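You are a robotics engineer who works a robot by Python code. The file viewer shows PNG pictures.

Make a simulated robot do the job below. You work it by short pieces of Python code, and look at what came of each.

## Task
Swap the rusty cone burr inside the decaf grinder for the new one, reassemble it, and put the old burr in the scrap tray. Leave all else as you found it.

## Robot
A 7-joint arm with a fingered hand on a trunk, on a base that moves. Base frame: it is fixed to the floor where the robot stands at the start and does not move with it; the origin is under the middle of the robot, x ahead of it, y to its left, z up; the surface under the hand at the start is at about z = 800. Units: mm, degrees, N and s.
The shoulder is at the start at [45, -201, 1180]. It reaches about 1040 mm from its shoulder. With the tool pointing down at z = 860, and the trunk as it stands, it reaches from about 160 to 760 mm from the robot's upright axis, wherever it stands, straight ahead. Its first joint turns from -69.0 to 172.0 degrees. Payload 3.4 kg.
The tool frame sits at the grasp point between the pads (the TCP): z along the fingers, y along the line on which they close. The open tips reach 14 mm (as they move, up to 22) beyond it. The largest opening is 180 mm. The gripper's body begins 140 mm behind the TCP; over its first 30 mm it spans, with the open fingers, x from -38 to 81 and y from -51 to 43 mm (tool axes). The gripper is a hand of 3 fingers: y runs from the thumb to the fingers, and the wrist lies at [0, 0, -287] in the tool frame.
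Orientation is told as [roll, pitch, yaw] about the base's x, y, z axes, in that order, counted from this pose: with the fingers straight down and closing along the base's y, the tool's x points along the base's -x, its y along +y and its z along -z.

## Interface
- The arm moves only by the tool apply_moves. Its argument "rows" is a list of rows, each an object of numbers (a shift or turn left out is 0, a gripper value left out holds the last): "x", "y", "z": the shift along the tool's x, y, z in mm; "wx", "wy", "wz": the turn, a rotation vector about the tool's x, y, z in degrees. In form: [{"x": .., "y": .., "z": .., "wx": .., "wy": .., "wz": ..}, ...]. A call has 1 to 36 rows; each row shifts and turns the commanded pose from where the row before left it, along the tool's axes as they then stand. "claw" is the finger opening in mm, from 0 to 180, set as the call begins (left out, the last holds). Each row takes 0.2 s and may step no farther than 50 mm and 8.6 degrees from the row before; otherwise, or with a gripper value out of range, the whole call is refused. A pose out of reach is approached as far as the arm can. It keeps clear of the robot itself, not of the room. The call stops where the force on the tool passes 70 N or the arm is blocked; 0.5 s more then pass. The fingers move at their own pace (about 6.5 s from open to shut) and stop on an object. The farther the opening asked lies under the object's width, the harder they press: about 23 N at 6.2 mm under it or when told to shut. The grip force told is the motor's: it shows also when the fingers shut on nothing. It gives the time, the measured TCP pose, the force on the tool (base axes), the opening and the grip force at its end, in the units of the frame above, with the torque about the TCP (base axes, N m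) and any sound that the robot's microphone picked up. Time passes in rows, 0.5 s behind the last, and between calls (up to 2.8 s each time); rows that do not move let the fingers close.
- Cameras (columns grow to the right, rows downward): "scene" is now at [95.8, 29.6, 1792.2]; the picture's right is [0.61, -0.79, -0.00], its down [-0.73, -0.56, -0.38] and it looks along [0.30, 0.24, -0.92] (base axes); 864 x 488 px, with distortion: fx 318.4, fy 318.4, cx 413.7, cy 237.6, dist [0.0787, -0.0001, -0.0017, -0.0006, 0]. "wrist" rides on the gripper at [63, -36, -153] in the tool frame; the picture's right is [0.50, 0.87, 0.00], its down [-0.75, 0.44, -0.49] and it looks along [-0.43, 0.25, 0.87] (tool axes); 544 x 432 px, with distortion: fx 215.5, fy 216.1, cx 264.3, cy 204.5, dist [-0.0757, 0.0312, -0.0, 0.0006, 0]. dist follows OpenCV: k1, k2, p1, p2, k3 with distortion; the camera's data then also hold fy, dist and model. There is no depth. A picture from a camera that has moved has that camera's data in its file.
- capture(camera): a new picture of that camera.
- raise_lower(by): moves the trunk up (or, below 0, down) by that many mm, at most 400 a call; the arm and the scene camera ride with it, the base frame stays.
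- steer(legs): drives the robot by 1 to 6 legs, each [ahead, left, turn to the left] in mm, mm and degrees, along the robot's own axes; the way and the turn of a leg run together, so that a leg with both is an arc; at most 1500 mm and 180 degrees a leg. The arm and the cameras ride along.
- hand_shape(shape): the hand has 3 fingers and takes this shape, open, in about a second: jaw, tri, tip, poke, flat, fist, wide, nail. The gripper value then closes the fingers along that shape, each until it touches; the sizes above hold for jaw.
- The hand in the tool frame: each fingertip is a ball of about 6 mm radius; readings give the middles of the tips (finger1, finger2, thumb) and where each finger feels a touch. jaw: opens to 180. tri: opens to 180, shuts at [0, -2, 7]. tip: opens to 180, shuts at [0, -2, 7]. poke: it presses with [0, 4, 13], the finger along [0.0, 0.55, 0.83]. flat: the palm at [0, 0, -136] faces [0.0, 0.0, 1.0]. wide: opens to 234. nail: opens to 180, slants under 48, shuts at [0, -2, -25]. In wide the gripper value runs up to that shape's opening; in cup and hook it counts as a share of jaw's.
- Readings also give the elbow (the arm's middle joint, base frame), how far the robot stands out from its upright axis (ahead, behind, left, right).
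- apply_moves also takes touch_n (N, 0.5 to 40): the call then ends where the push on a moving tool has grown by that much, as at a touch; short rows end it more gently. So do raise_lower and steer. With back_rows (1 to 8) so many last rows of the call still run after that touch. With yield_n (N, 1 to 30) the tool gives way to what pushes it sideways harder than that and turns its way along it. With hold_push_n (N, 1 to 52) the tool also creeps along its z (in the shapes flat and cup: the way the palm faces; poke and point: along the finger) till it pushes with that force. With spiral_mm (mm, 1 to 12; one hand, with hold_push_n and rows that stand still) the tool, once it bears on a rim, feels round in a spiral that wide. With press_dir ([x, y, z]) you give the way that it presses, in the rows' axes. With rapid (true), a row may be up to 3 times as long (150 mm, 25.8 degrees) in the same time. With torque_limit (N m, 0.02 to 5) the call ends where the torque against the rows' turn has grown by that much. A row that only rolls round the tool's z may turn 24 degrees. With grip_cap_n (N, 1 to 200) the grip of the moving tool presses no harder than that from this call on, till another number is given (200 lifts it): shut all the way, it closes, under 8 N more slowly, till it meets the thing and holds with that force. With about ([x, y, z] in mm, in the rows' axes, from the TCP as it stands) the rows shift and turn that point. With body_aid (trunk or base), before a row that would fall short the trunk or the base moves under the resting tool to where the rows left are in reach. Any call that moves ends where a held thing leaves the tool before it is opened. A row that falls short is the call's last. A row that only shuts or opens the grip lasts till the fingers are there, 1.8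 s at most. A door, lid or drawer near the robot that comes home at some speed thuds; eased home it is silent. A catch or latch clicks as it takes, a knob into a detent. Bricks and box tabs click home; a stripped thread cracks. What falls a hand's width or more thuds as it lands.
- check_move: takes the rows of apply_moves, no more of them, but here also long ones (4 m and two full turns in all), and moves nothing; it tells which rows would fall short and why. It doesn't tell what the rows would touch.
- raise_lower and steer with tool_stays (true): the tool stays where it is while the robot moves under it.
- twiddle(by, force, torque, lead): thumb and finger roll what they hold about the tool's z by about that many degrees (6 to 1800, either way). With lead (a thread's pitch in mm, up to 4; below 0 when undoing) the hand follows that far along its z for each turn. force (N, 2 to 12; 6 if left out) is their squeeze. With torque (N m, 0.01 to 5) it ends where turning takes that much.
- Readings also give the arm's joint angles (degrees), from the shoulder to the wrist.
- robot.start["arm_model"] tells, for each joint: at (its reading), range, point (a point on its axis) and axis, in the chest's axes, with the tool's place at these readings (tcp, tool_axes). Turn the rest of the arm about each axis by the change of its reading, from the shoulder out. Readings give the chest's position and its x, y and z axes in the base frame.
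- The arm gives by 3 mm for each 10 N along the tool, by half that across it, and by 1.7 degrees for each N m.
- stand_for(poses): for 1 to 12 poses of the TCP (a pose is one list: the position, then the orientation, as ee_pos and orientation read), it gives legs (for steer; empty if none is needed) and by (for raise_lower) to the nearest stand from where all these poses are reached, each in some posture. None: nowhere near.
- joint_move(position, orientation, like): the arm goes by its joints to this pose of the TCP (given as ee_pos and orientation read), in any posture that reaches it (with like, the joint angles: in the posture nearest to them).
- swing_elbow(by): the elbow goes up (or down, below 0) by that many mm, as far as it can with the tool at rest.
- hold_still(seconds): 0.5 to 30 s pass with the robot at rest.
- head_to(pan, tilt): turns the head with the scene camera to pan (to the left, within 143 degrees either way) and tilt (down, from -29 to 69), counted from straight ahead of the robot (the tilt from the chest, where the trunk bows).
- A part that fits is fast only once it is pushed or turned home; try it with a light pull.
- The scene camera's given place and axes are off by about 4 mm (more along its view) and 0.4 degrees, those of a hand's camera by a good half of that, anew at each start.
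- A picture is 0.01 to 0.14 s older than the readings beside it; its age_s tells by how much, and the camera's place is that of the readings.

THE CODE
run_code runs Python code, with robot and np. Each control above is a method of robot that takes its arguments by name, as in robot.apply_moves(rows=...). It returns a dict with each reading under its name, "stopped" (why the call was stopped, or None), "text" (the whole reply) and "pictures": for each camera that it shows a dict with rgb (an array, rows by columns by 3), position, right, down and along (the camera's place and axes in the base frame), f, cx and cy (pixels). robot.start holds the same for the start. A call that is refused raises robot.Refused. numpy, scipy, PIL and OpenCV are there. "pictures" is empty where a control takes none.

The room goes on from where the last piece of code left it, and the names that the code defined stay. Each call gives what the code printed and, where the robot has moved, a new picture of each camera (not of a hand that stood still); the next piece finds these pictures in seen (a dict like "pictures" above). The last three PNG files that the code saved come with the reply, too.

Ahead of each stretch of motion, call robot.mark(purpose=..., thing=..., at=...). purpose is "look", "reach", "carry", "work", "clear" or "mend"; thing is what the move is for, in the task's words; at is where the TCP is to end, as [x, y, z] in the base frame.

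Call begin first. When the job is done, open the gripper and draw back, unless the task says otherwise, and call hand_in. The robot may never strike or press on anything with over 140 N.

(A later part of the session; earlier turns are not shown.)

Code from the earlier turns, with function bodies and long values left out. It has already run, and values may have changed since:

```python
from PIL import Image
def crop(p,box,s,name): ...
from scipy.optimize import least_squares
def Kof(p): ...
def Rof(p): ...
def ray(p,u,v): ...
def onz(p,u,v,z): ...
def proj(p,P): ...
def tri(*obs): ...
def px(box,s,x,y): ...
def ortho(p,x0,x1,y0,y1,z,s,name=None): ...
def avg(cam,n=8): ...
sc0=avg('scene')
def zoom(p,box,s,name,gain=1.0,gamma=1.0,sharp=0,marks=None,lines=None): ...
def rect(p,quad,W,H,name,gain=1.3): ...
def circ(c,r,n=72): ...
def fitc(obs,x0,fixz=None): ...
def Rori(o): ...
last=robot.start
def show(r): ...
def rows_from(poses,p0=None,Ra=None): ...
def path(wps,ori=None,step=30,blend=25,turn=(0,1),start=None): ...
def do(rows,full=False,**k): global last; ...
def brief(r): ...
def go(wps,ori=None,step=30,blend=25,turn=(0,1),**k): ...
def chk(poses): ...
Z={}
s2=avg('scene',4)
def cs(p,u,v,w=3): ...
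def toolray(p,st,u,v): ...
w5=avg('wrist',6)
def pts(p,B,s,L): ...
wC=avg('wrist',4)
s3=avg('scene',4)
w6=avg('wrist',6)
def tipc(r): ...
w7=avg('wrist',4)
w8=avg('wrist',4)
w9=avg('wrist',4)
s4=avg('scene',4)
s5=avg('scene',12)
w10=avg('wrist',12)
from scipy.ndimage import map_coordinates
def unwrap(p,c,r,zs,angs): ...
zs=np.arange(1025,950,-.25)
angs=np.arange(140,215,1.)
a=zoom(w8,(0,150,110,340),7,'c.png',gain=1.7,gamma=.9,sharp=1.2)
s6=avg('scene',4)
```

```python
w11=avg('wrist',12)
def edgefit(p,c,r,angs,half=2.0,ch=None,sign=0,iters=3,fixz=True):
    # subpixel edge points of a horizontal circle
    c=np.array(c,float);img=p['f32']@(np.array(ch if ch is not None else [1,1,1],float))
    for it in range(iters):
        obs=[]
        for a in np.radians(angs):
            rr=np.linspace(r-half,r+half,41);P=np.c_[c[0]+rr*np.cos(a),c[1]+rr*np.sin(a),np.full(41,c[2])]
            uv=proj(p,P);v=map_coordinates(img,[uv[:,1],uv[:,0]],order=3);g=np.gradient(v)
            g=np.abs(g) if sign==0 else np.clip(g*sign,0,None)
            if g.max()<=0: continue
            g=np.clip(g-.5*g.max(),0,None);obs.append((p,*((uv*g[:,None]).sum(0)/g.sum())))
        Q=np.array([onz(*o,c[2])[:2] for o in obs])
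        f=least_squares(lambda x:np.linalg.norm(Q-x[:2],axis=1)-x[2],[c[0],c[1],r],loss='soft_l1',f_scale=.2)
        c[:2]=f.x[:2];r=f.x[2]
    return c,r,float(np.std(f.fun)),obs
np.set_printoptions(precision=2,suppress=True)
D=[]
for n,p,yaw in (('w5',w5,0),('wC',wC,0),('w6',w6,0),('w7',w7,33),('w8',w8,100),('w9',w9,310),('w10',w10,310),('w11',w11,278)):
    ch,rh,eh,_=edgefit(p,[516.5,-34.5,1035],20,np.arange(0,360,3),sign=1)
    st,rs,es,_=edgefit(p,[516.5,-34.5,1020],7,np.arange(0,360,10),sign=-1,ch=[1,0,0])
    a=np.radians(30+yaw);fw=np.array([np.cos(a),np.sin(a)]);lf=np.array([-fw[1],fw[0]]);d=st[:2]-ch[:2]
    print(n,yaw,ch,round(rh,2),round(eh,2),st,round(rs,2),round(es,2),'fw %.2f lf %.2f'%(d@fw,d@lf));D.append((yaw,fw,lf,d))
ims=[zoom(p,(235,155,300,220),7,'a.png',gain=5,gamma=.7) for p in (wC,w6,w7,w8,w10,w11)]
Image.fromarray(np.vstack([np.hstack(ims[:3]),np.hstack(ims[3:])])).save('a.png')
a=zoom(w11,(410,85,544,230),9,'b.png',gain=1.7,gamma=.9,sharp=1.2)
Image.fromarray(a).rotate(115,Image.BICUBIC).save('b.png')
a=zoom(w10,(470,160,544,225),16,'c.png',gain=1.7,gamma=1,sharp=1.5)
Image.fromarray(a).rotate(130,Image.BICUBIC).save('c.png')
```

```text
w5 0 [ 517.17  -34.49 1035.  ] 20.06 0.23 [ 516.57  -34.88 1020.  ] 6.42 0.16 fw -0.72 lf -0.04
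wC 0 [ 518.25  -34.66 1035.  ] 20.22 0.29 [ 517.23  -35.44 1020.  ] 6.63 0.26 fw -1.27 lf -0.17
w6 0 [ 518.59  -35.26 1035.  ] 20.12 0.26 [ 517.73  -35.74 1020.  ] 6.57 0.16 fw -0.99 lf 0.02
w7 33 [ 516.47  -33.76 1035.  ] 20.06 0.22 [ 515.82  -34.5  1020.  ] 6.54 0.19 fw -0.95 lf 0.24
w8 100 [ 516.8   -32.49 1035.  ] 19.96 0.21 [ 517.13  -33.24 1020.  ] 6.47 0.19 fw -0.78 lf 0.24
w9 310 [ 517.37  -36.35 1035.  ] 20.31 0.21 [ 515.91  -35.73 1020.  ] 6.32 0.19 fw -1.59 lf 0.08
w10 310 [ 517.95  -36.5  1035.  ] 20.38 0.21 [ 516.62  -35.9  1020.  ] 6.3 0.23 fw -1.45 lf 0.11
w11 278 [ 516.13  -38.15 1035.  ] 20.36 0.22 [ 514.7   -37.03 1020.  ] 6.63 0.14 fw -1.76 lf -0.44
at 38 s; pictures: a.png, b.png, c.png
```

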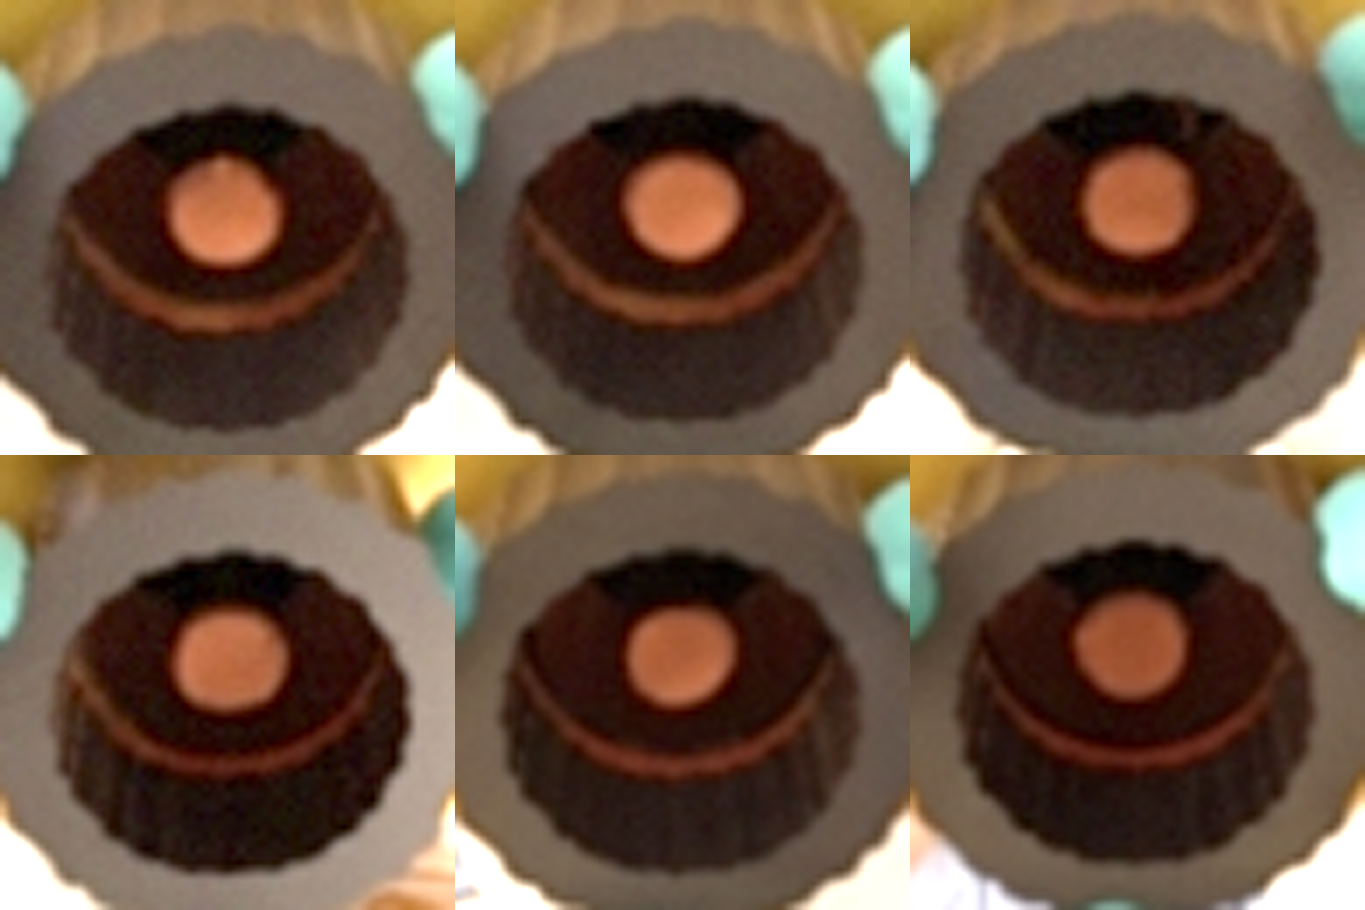

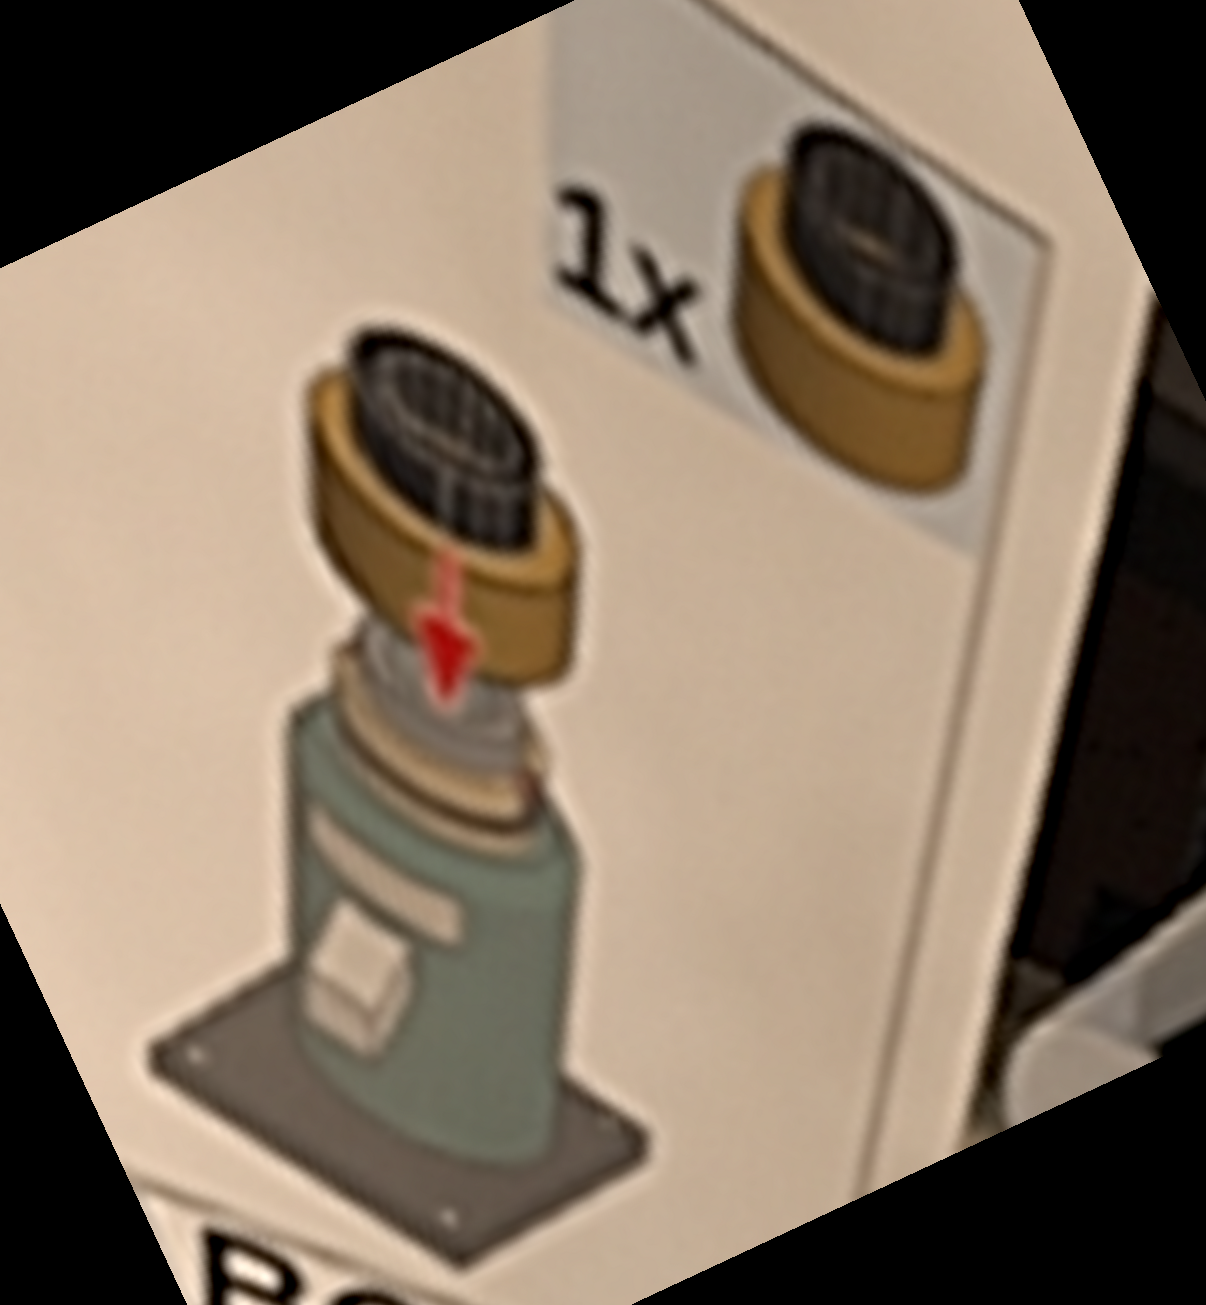

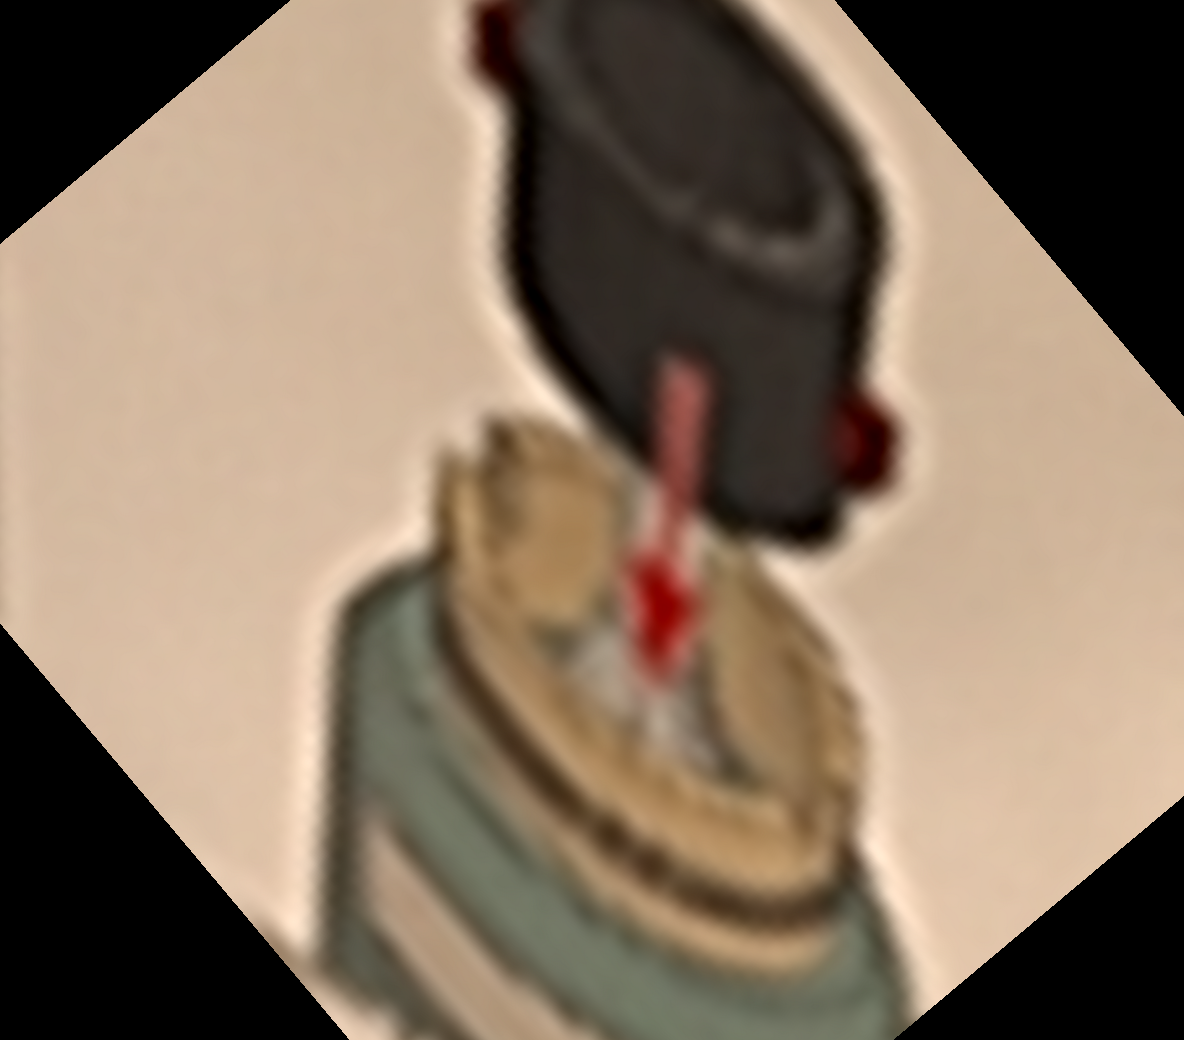

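```python
np.set_printoptions(precision=1,suppress=True)
def spin(total,mx=22):
    n=int(np.ceil(abs(total)/mx))+2;v=np.minimum(1,np.minimum(np.arange(1,n+1),np.arange(n,0,-1))/3);return [dict(wz=float(a)) for a in v/v.sum()*total]
turned=278
robot.mark(purpose='work',thing='collar: new grip and unscrew it',at=[516,-35,1037])
r=do([dict(z=3),dict(z=3),dict(z=1.5)],grip_cap_n=15)
r=do([dict(x=0)]*2+spin(315,23.5),about=[0.8,3.2,0],claw=72)
print(tipc(last))
```

```text
time_s: 39.2 | ee_pos: [513.9, -34.3, 1036.9] | orientation: [-0.1, 0.2, -81.9] | wrist_force: [-1.6, -2.1, -10.1] | moment: [-0.01, 0.02, 0.01] | gripper_width: 50.5 | gripper_force: 15.0 | fingertips: [[30.0, 15.8, 6.4], [-27.0, 16.6, 7.1], [-0.1, -28.4, 6.3]] | touch: [[26.9, 14.2, 7.4], [-24.0, 15.3, 6.6], [0.5, -24.7, 5.3]] | joint angles: [107.5, 29.1, -86.1, 91.9, -78.5, 99.7, -124.0] | joints allow a turn about the tool's z of: [320.0, -40.0]
time_s: 45.7 | ee_pos: [516.5, -35.9, 1039.0] | orientation: [-0.3, -0.1, -37.2] | wrist_force: [0.2, 0.5, 0.9] | moment: [-0.02, 0.04, 0.04] | gripper_width: 71.7 | gripper_force: 0.1 | fingertips: [[36.9, 20.8, 7.1], [-36.2, 21.0, 7.1], [0.4, -41.6, 7.6]] | joint angles: [143.1, 18.8, -137.4, 94.5, -43.1, 67.9, 173.3] | joints allow a turn about the tool's z of: [0.0, -360.0]
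(array([0.3, 0.3]), np.float64(41.93736961060383), array([ 516.5,  -35.5, 1032. ]))
at 46 s; pictures: scene, wrist
```

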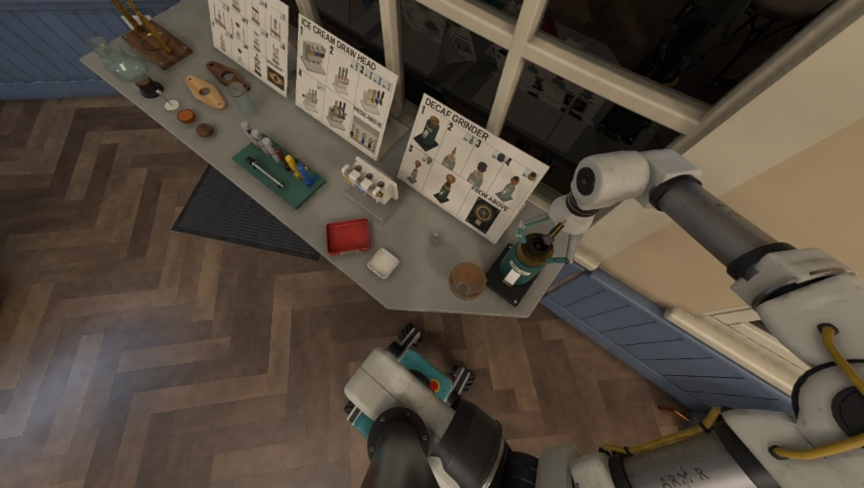

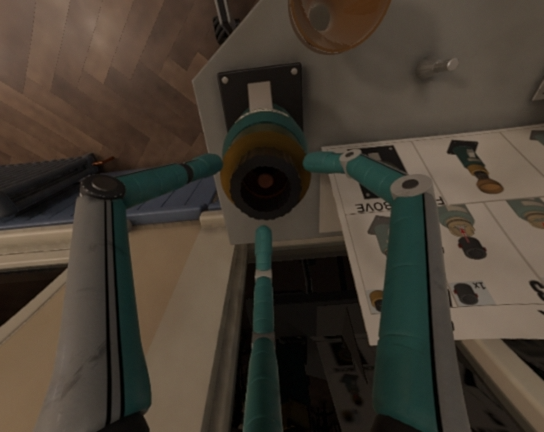

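```python
r=do(path([[516.3,-35.3,1032]],ori=[0,0,-37])+[dict(x=0)]*3,claw=40,grip_cap_n=15)
c,rad,ax=tipc(last);print(c,rad,ax);w12=avg('wrist',4);print(edgefit(w12,[516.5,-34.5,1035],20,np.arange(0,360,3),sign=1)[:3])
r=do(spin(-345,18),about=[float(c[0]),float(c[1]),0],torque_limit=0.4,hold_push_n=5,press_dir=[0,0,-1])
print(tipc(last));w13=avg('wrist',4);print(edgefit(w13,[516.5,-34.5,1035],20,np.arange(0,360,3),sign=1)[:3])
s6=avg('scene',4);zoom(s6,(480,170,610,300),8,'a.png',gain=1.4,gamma=0.8,sharp=1)
```

```text
time_s: 47.0 | ee_pos: [515.2, -35.4, 1036.1] | orientation: [0.7, 0.3, -36.7] | wrist_force: [0.0, -1.7, 5.2] | mean force: [-0.03, 0.3, 5.65] | moment: [0.0, -0.01, 0.04] | gripper_width: 54.2 | gripper_force: 14.8 | fingertips: [[29.2, 16.2, 7.7], [-28.4, 15.4, 7.2], [-0.6, -29.6, 6.1]] | touch: [[26.2, 14.5, 6.4], [-24.5, 14.9, 7.9], [0.7, -27.0, 5.7]] | joint angles: [142.7, 19.7, -137.2, 95.2, -43.5, 66.9, 172.9] | joints allow a turn about the tool's z of: [0.0, -360.0]
[0.6 2.2] 31.84358703955018 [ 516.1  -33.2 1029.1]
(array([ 518. ,  -36.1, 1035. ]), np.float64(20.38354966229514), 0.22573930450950858)
time_s: 52.0 | ee_pos: [514.8, -36.7, 1038.6] | orientation: [0.0, 0.5, -51.9] | wrist_force: [-1.2, 0.1, -5.2] | moment: [0.01, 0.0, -0.08] | gripper_width: 53.8 | gripper_force: 14.7 | fingertips: [[28.8, 16.9, 7.3], [-27.5, 16.5, 5.8], [-0.6, -29.6, 6.1]] | touch: [[26.3, 16.0, 7.4], [-25.1, 15.8, 5.7], [1.1, -25.7, 5.8]] | joint angles: [108.2, 29.5, -86.8, 91.6, -77.8, 99.2, -154.7] | joints allow a turn about the tool's z of: [350.0, -10.0]
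(array([0.8, 2.1]), np.float64(31.71714021901479), array([ 515.9,  -34.8, 1031.6]))
(array([ 516.8,  -36. , 1035. ]), np.float64(20.385945093109182), 0.20120541210009865)
at 52 s; pictures: scene, wrist, a.png
```

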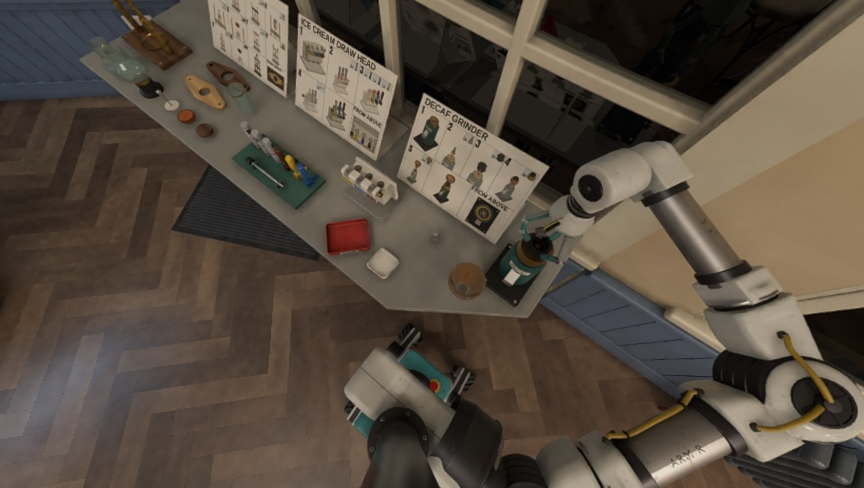

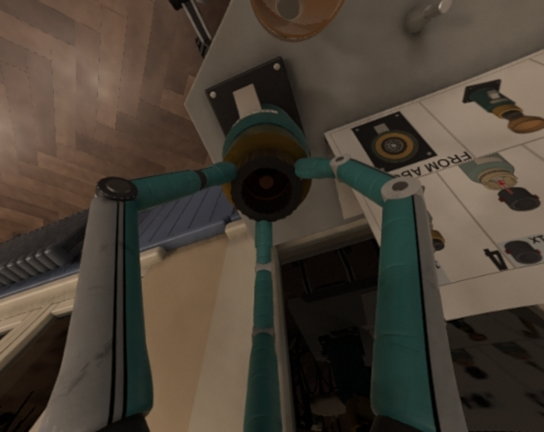

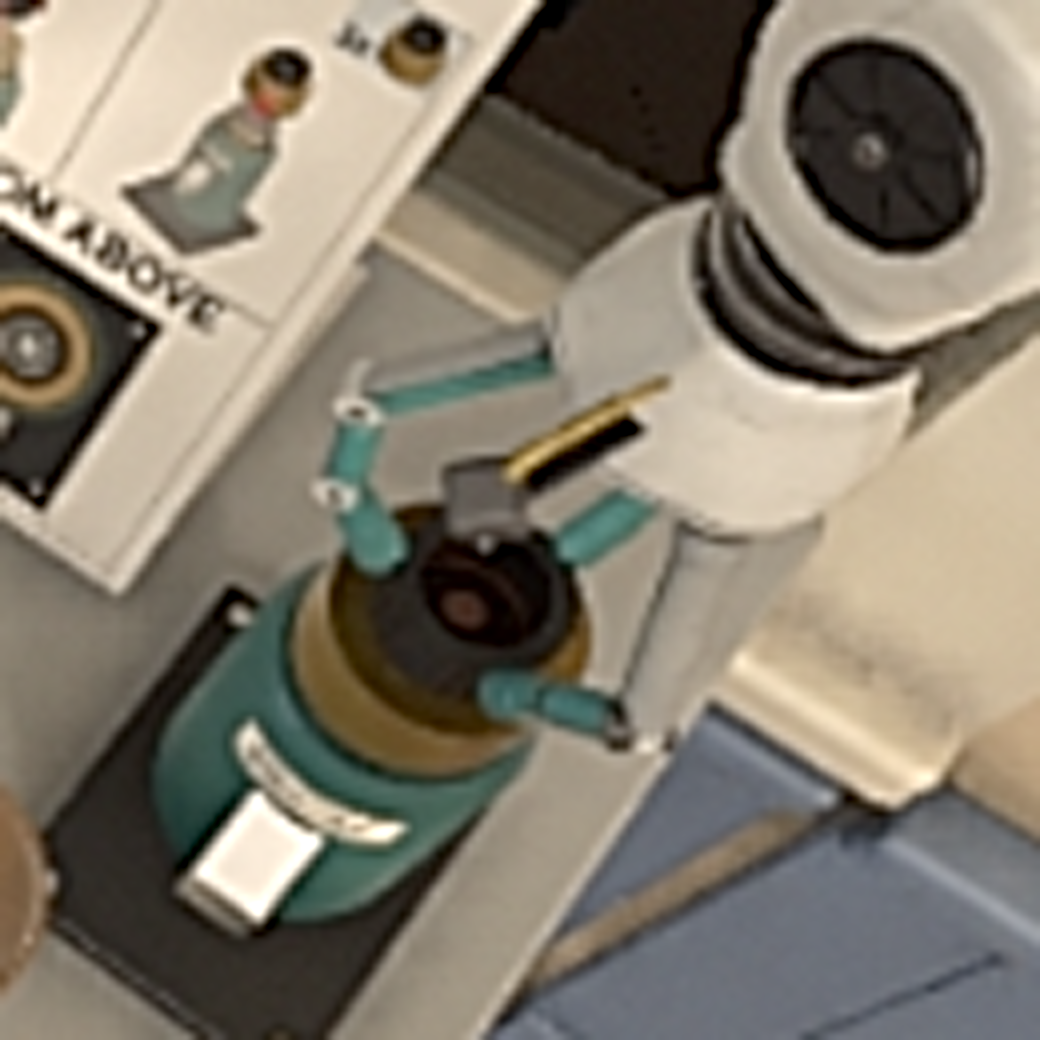

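```python
turned+=345
s6=avg('scene',12);w13=avg('wrist',12)
for n,p in (('s2',s2),('s5',s5),('s6',s6)):
    U=unwrap(p,[522,-36.5],41,zs,angs).mean(1);g=U[:,0]-U[:,1]
    i=np.where(zs<990)[0];hi=g[(zs<995)&(zs>988)].mean();lo=g[zs<958].mean()
    j=i[np.argmax(g[i]<(hi+lo)/2)]
    b=U[:,2];k=np.where((zs>995)&(zs<1022))[0];jj=k[np.argmax(np.gradient(b)[k])]
    print(n,zs[j],zs[jj])
def rise(p,yaw,zt=1035):
    ch,rh,eh,_=edgefit(p,[516.5,-34.5,zt],20,np.arange(0,360,3),sign=1)
    st,rs,es,_=edgefit(p,[516.5,-34.5,1020],7,np.arange(0,360,10),sign=-1,ch=[1,0,0])
    a=np.radians(30+yaw);fw=np.array([np.cos(a),np.sin(a)]);lf=np.array([-fw[1],fw[0]]);d=st[:2]-ch[:2]
    print(ch,round(rh,2),st,round(rs,2),'fw %.2f lf %.2f'%(d@fw,d@lf))
rise(w10,-50);rise(w12,-37);rise(w13,-52)
a=zoom(s5,(500,225,565,290),10,'b.png',gain=1.6,gamma=0.8,sharp=.7);b=zoom(s6,(500,225,565,290),10,'b.png',gain=1.6,gamma=0.8,sharp=.7)
Image.fromarray(np.hstack([a,b])).save('b.png')
a=zoom(w10,(210,95,330,235),6,'a.png',gain=2.2,gamma=0.7,sharp=.7);b=zoom(w13,(210,95,330,235),6,'a.png',gain=2.2,gamma=0.7,sharp=.7)
Image.fromarray(np.hstack([a,b])).save('a.png')
```

```text
s2 971.75 1013.25
s5 973.0 1015.0
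s6 974.25 1017.0
[ 518.   -36.5 1035. ] 20.38 [ 516.6  -35.9 1020. ] 6.3 fw -1.45 lf 0.11
[ 518.   -36.1 1035. ] 20.38 [ 516.5  -35.9 1020. ] 6.29 fw -1.46 lf 0.09
[ 516.8  -36.  1035. ] 20.39 [ 514.7  -35.3 1020. ] 6.04 fw -2.24 lf -0.14
at 52 s; pictures: b.png, a.png
```

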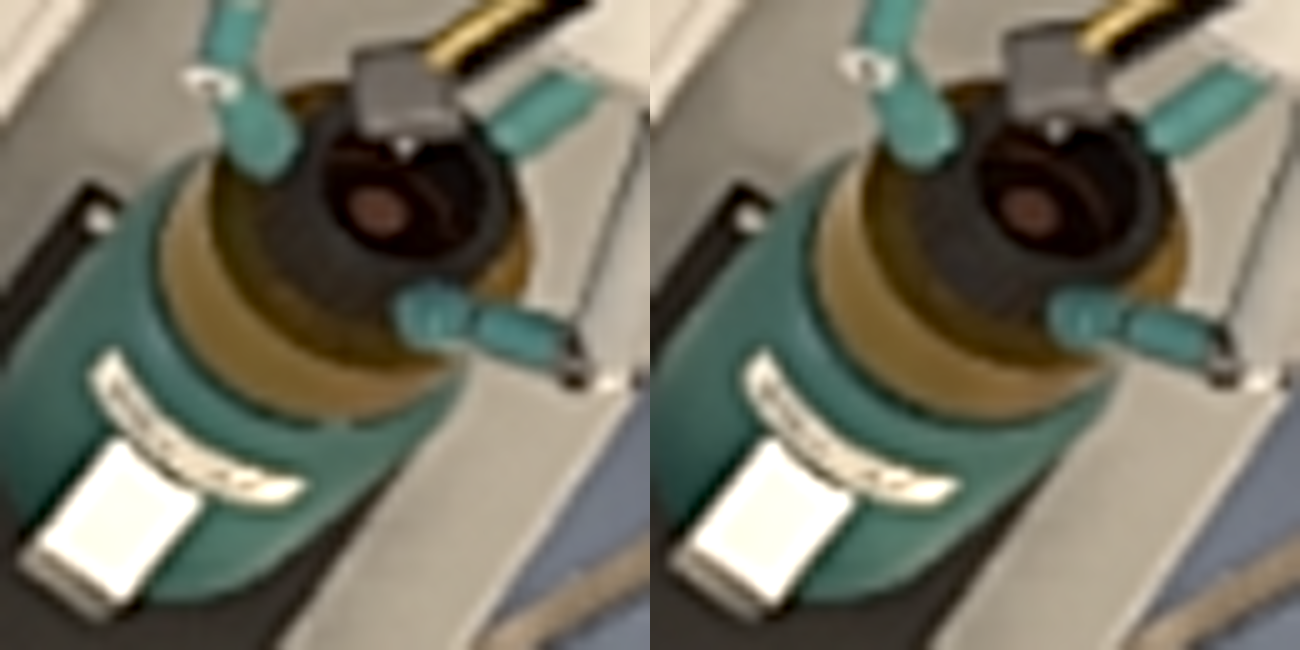

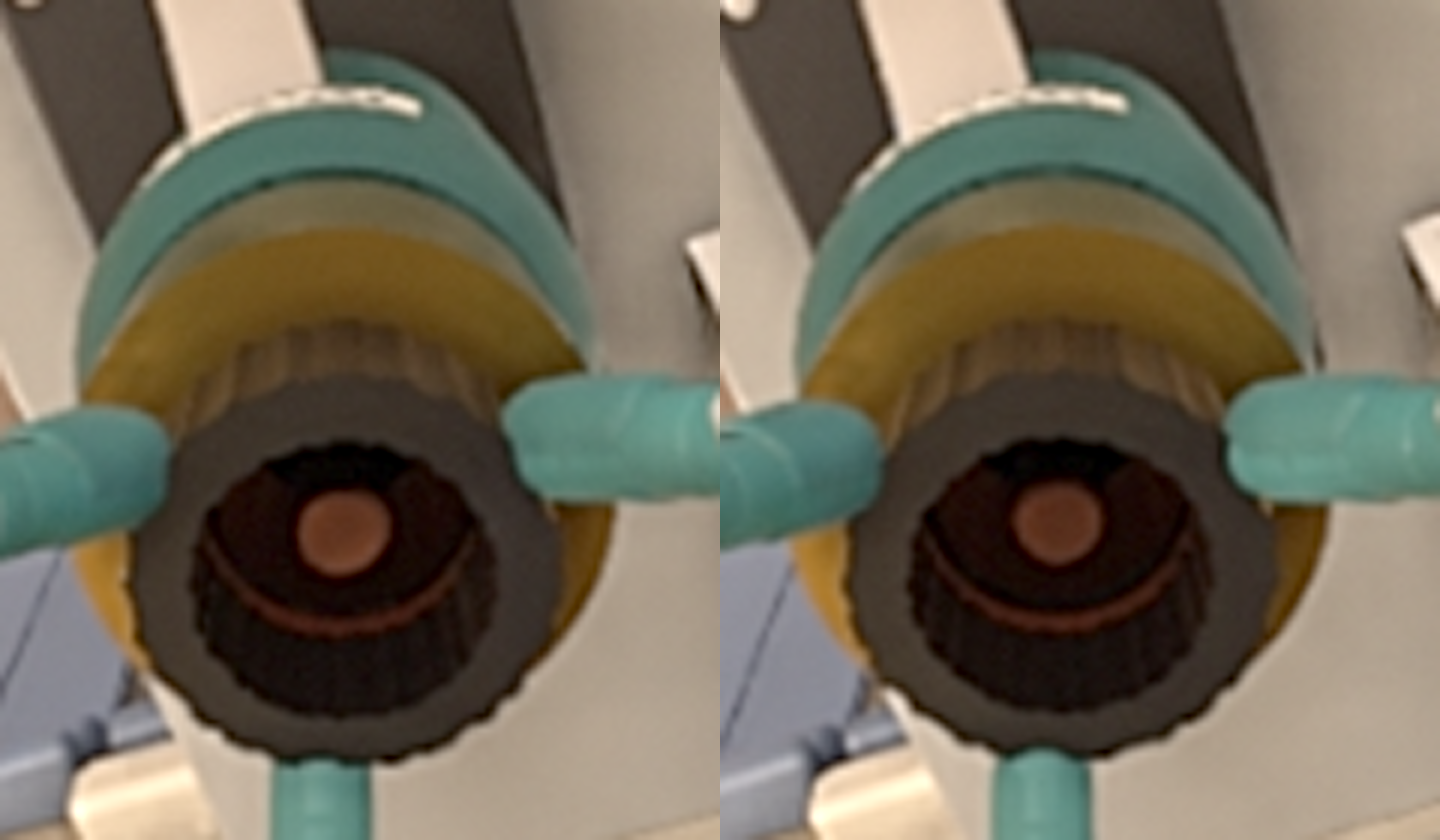

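```python
def regrip(total,dz,c,cap=15):
    rows=spin(total,23.5)
    for q in rows: q['z']=dz/len(rows)
    try: do([dict(x=0)]*2+rows,about=[float(c[0]),float(c[1]),0],claw=72)
    except robot.Refused as e:
        print('refused',e); do([dict(z=dz/2),dict(z=dz/2)]+spin(total,23.5),about=[float(c[0]),float(c[1]),0],claw=72)
    do([dict(x=0)]*3,claw=40,grip_cap_n=cap)
    return tipc(last)
robot.mark(purpose='work',thing='collar: new grip and unscrew it',at=[516,-35,1040])
c,rad,ax=regrip(340,3,c);print(c,ax);Z['c3']=(last['ee_pos'],last['orientation'])
r=do(spin(-340,18),about=[float(c[0]),float(c[1]),0],torque_limit=0.4,hold_push_n=5,press_dir=[0,0,-1])
print(tipc(last));w14=avg('wrist',4)
s7=avg('scene',4);zoom(s7,(480,170,610,300),8,'a.png',gain=1.4,gamma=0.8,sharp=1)
```

```text
time_s: 58.1 | ee_pos: [514.3, -36.1, 1036.5] | orientation: [0.1, 0.3, -32.0] | wrist_force: [-0.2, -0.1, -0.5] | moment: [0.0, -0.01, 0.03] | gripper_width: 71.9 | gripper_force: 0.0 | fingertips: [[36.2, 21.6, 6.9], [-36.3, 21.3, 7.9], [0.0, -41.9, 6.7]] | joint angles: [137.8, 22.7, -129.6, 94.1, -50.1, 72.0, 172.7] | joints allow a turn about the tool's z of: [10.0, -350.0]
time_s: 59.5 | ee_pos: [514.4, -36.3, 1036.2] | orientation: [0.3, 0.3, -31.9] | wrist_force: [0.6, 0.9, -0.8] | mean force: [0.34, 0.82, -0.12] | moment: [0.05, 0.01, -0.04] | gripper_width: 53.7 | gripper_force: 15.7 | fingertips: [[29.4, 17.5, 6.7], [-28.9, 15.4, 5.5], [-0.5, -29.1, 5.8]] | touch: [[27.1, 15.0, 6.3], [-25.8, 14.8, 6.3], [0.4, -24.0, 5.9]] | joint angles: [137.8, 22.8, -129.6, 94.2, -50.2, 71.9, 172.7] | joints allow a turn about the tool's z of: [10.0, -350.0]
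[0.7 3. ] [ 515.4  -33.3 1029.2]
time_s: 64.2 | ee_pos: [514.1, -35.5, 1039.4] | orientation: [0.2, 0.4, -52.0] | wrist_force: [0.4, 1.4, -5.1] | moment: [0.02, 0.0, -0.07] | gripper_width: 54.1 | gripper_force: 15.1 | fingertips: [[29.4, 17.5, 6.7], [-28.3, 16.8, 6.8], [-0.5, -29.1, 5.8]] | touch: [[26.2, 15.5, 7.1], [-24.6, 15.0, 6.9], [-0.4, -25.0, 5.4]] | joint angles: [106.6, 29.4, -84.5, 92.0, -79.2, 100.5, -153.9] | joints allow a turn about the tool's z of: [350.0, -10.0]
(array([0.7, 3. ]), np.float64(32.13182011055683), array([ 516. ,  -33. , 1032.4]))
at 64 s; pictures: scene, wrist, a.png
```

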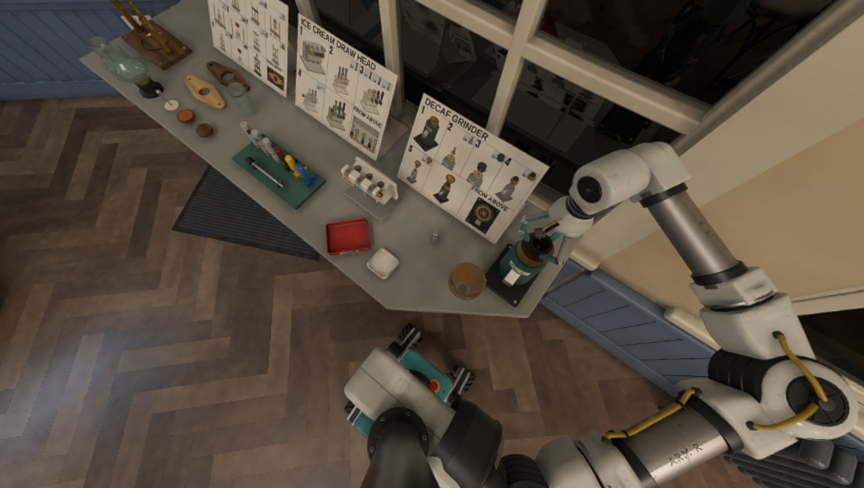

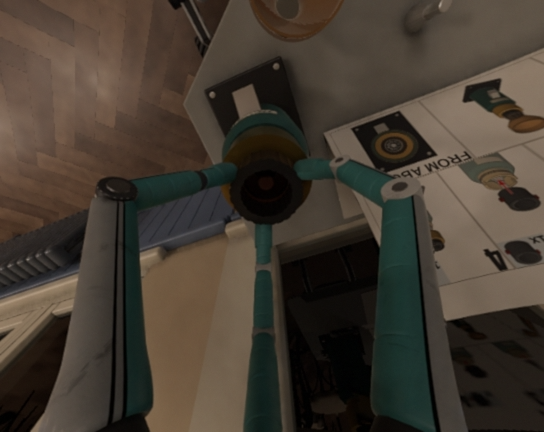

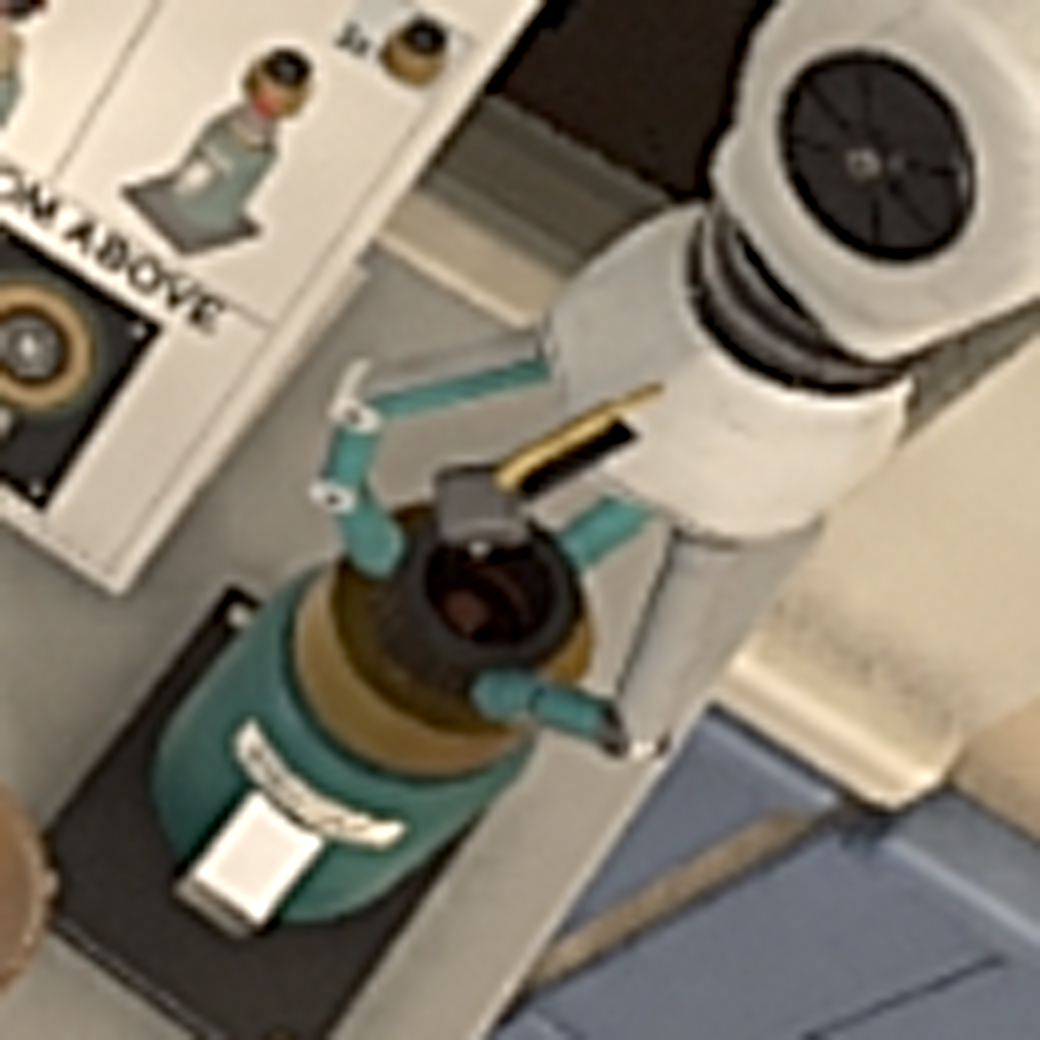

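```python
turned+=340; rise(w14,-52)
robot.mark(purpose='work',thing='collar: new grip and unscrew it',at=[516,-35,1042])
c,rad,ax=regrip(340,2,c);print(c,ax);Z['c4']=(last['ee_pos'],last['orientation'])
r=do(spin(-340,18),about=[float(c[0]),float(c[1]),0],torque_limit=0.4,hold_push_n=5,press_dir=[0,0,-1])
print(tipc(last));w15=avg('wrist',4)
s7=avg('scene',4);zoom(s7,(480,170,610,300),8,'a.png',gain=1.4,gamma=0.8,sharp=1)
```

```text
[ 518.4  -36.9 1035. ] 20.75 [ 515.1  -35.7 1020. ] 6.39 fw -3.53 lf -0.12
time_s: 69.9 | ee_pos: [515.3, -37.0, 1038.3] | orientation: [0.0, 0.3, -32.2] | wrist_force: [0.5, 0.3, 0.6] | moment: [0.03, 0.0, -0.03] | gripper_width: 72.2 | gripper_force: 0.0 | fingertips: [[36.3, 21.4, 7.6], [-36.7, 22.0, 7.8], [0.7, -42.9, 7.3]] | joint angles: [137.4, 23.0, -128.9, 93.8, -50.6, 72.7, 173.1] | joints allow a turn about the tool's z of: [10.0, -350.0]
time_s: 71.2 | ee_pos: [515.2, -36.6, 1038.4] | orientation: [0.2, 0.3, -32.0] | wrist_force: [1.4, 0.8, 0.4] | mean force: [0.67, 0.6, -0.05] | moment: [0.05, -0.03, 0.06] | gripper_width: 53.5 | gripper_force: 14.9 | fingertips: [[28.0, 16.0, 6.8], [-29.0, 17.2, 6.9], [0.3, -29.1, 5.6]] | touch: [[24.3, 15.2, 6.6], [-25.9, 14.8, 6.7], [0.2, -26.3, 6.2]] | joint angles: [137.4, 23.1, -128.8, 93.9, -50.7, 72.6, 173.0] | joints allow a turn about the tool's z of: [10.0, -350.0]
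[-0.8  2.6] [ 517.2  -34.8 1031.4]
time_s: 76.1 | ee_pos: [515.2, -36.2, 1047.0] | orientation: [-0.1, 0.4, -52.2] | wrist_force: [-1.3, 0.2, -2.4] | moment: [0.0, 0.04, 0.01] | gripper_width: 53.3 | gripper_force: 16.0 | fingertips: [[28.0, 16.0, 6.8], [-28.1, 17.1, 7.0], [0.3, -29.1, 5.6]] | touch: [[25.2, 14.3, 7.4], [-26.5, 14.9, 7.2], [0.4, -25.6, 5.6]] | joint angles: [106.9, 28.9, -84.0, 90.7, -78.8, 101.6, -154.2] | joints allow a turn about the tool's z of: [350.0, -10.0]
(array([-0.3,  2.3]), np.float64(31.448889132155628), array([ 517.2,  -35. , 1040. ]))
at 76 s; pictures: scene, wrist, a.png
```

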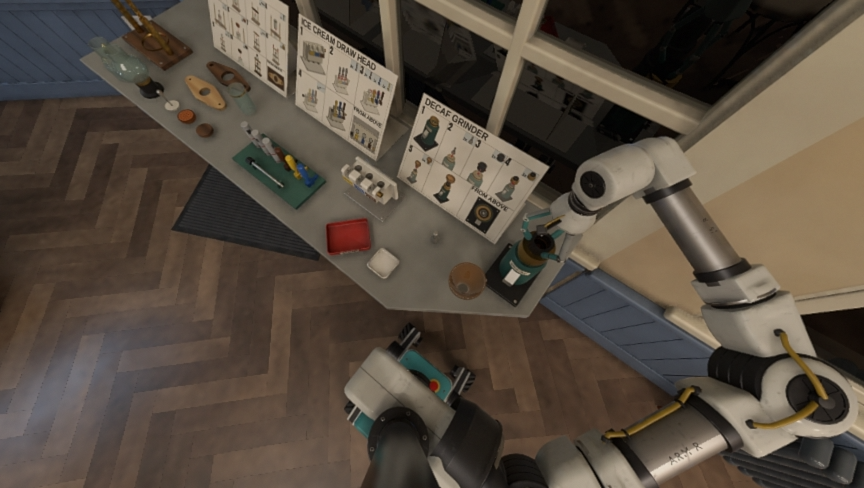

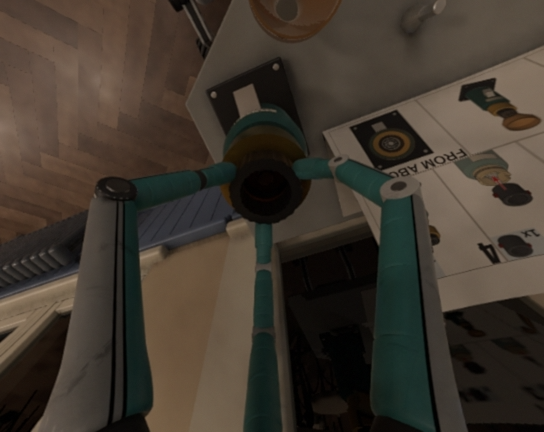

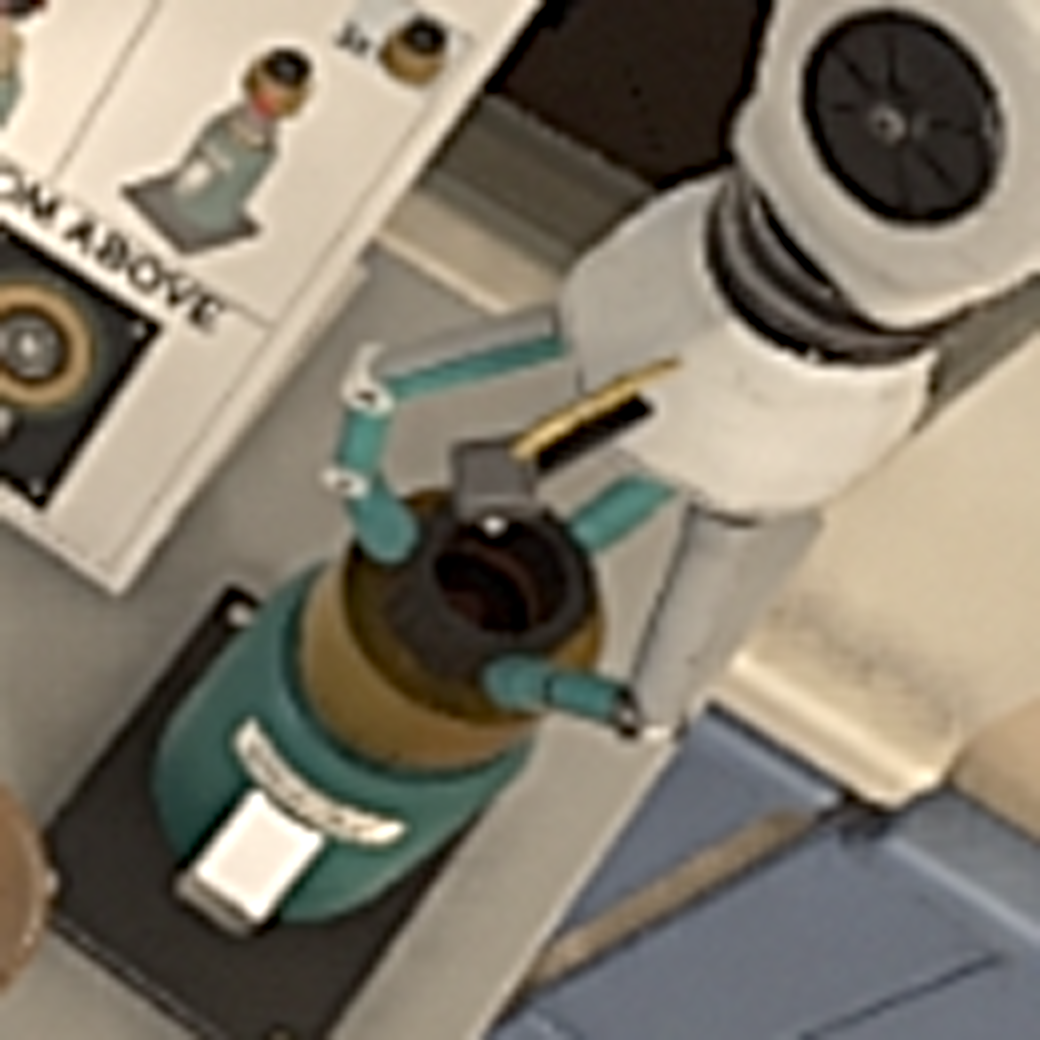

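```python
Z['collar_free']=(last['ee_pos'],last['orientation'],last['fingertips'])
robot.mark(purpose='carry',thing='collar: lift it off and stand it on the counter',at=[490,112,866])
r=go([[515.2,-35.8,1102]],ori=[0,0,-52.2],step=5,touch_n=6)
w16=avg('wrist',4)
s7=avg('scene',4);zoom(s7,(480,170,610,300),8,'a.png',gain=1.4,gamma=0.8,sharp=1)
rows=path([[490,112,1105],[490,112,888]],ori=[0,0,-90],step=32,blend=50)
print(robot.check_move(rows=rows)['text'])
```

```text
time_s: 79.3 | ee_pos: [514.4, -34.6, 1101.6] | orientation: [0.5, 0.0, -52.2] | wrist_force: [-0.2, -0.3, -1.7] | moment: [0.0, 0.01, 0.0] | gripper_width: 53.3 | gripper_force: 15.3 | fingertips: [[28.0, 16.0, 6.8], [-29.3, 16.8, 7.7], [0.3, -29.1, 5.6]] | touch: [[25.2, 15.3, 6.7], [-25.2, 14.6, 7.5], [0.0, -25.8, 5.7]] | joint angles: [110.9, 27.5, -81.6, 87.5, -76.2, 105.8, -154.7] | joints allow a turn about the tool's z of: [350.0, -10.0]
every row is in reach
fingertips at the last pose, as now bent (base frame): [[506.0, 138.0, 882.0], [507.0, 81.0, 882.0], [461.0, 110.0, 883.0]]
at 79 s; pictures: scene, wrist, a.png
```

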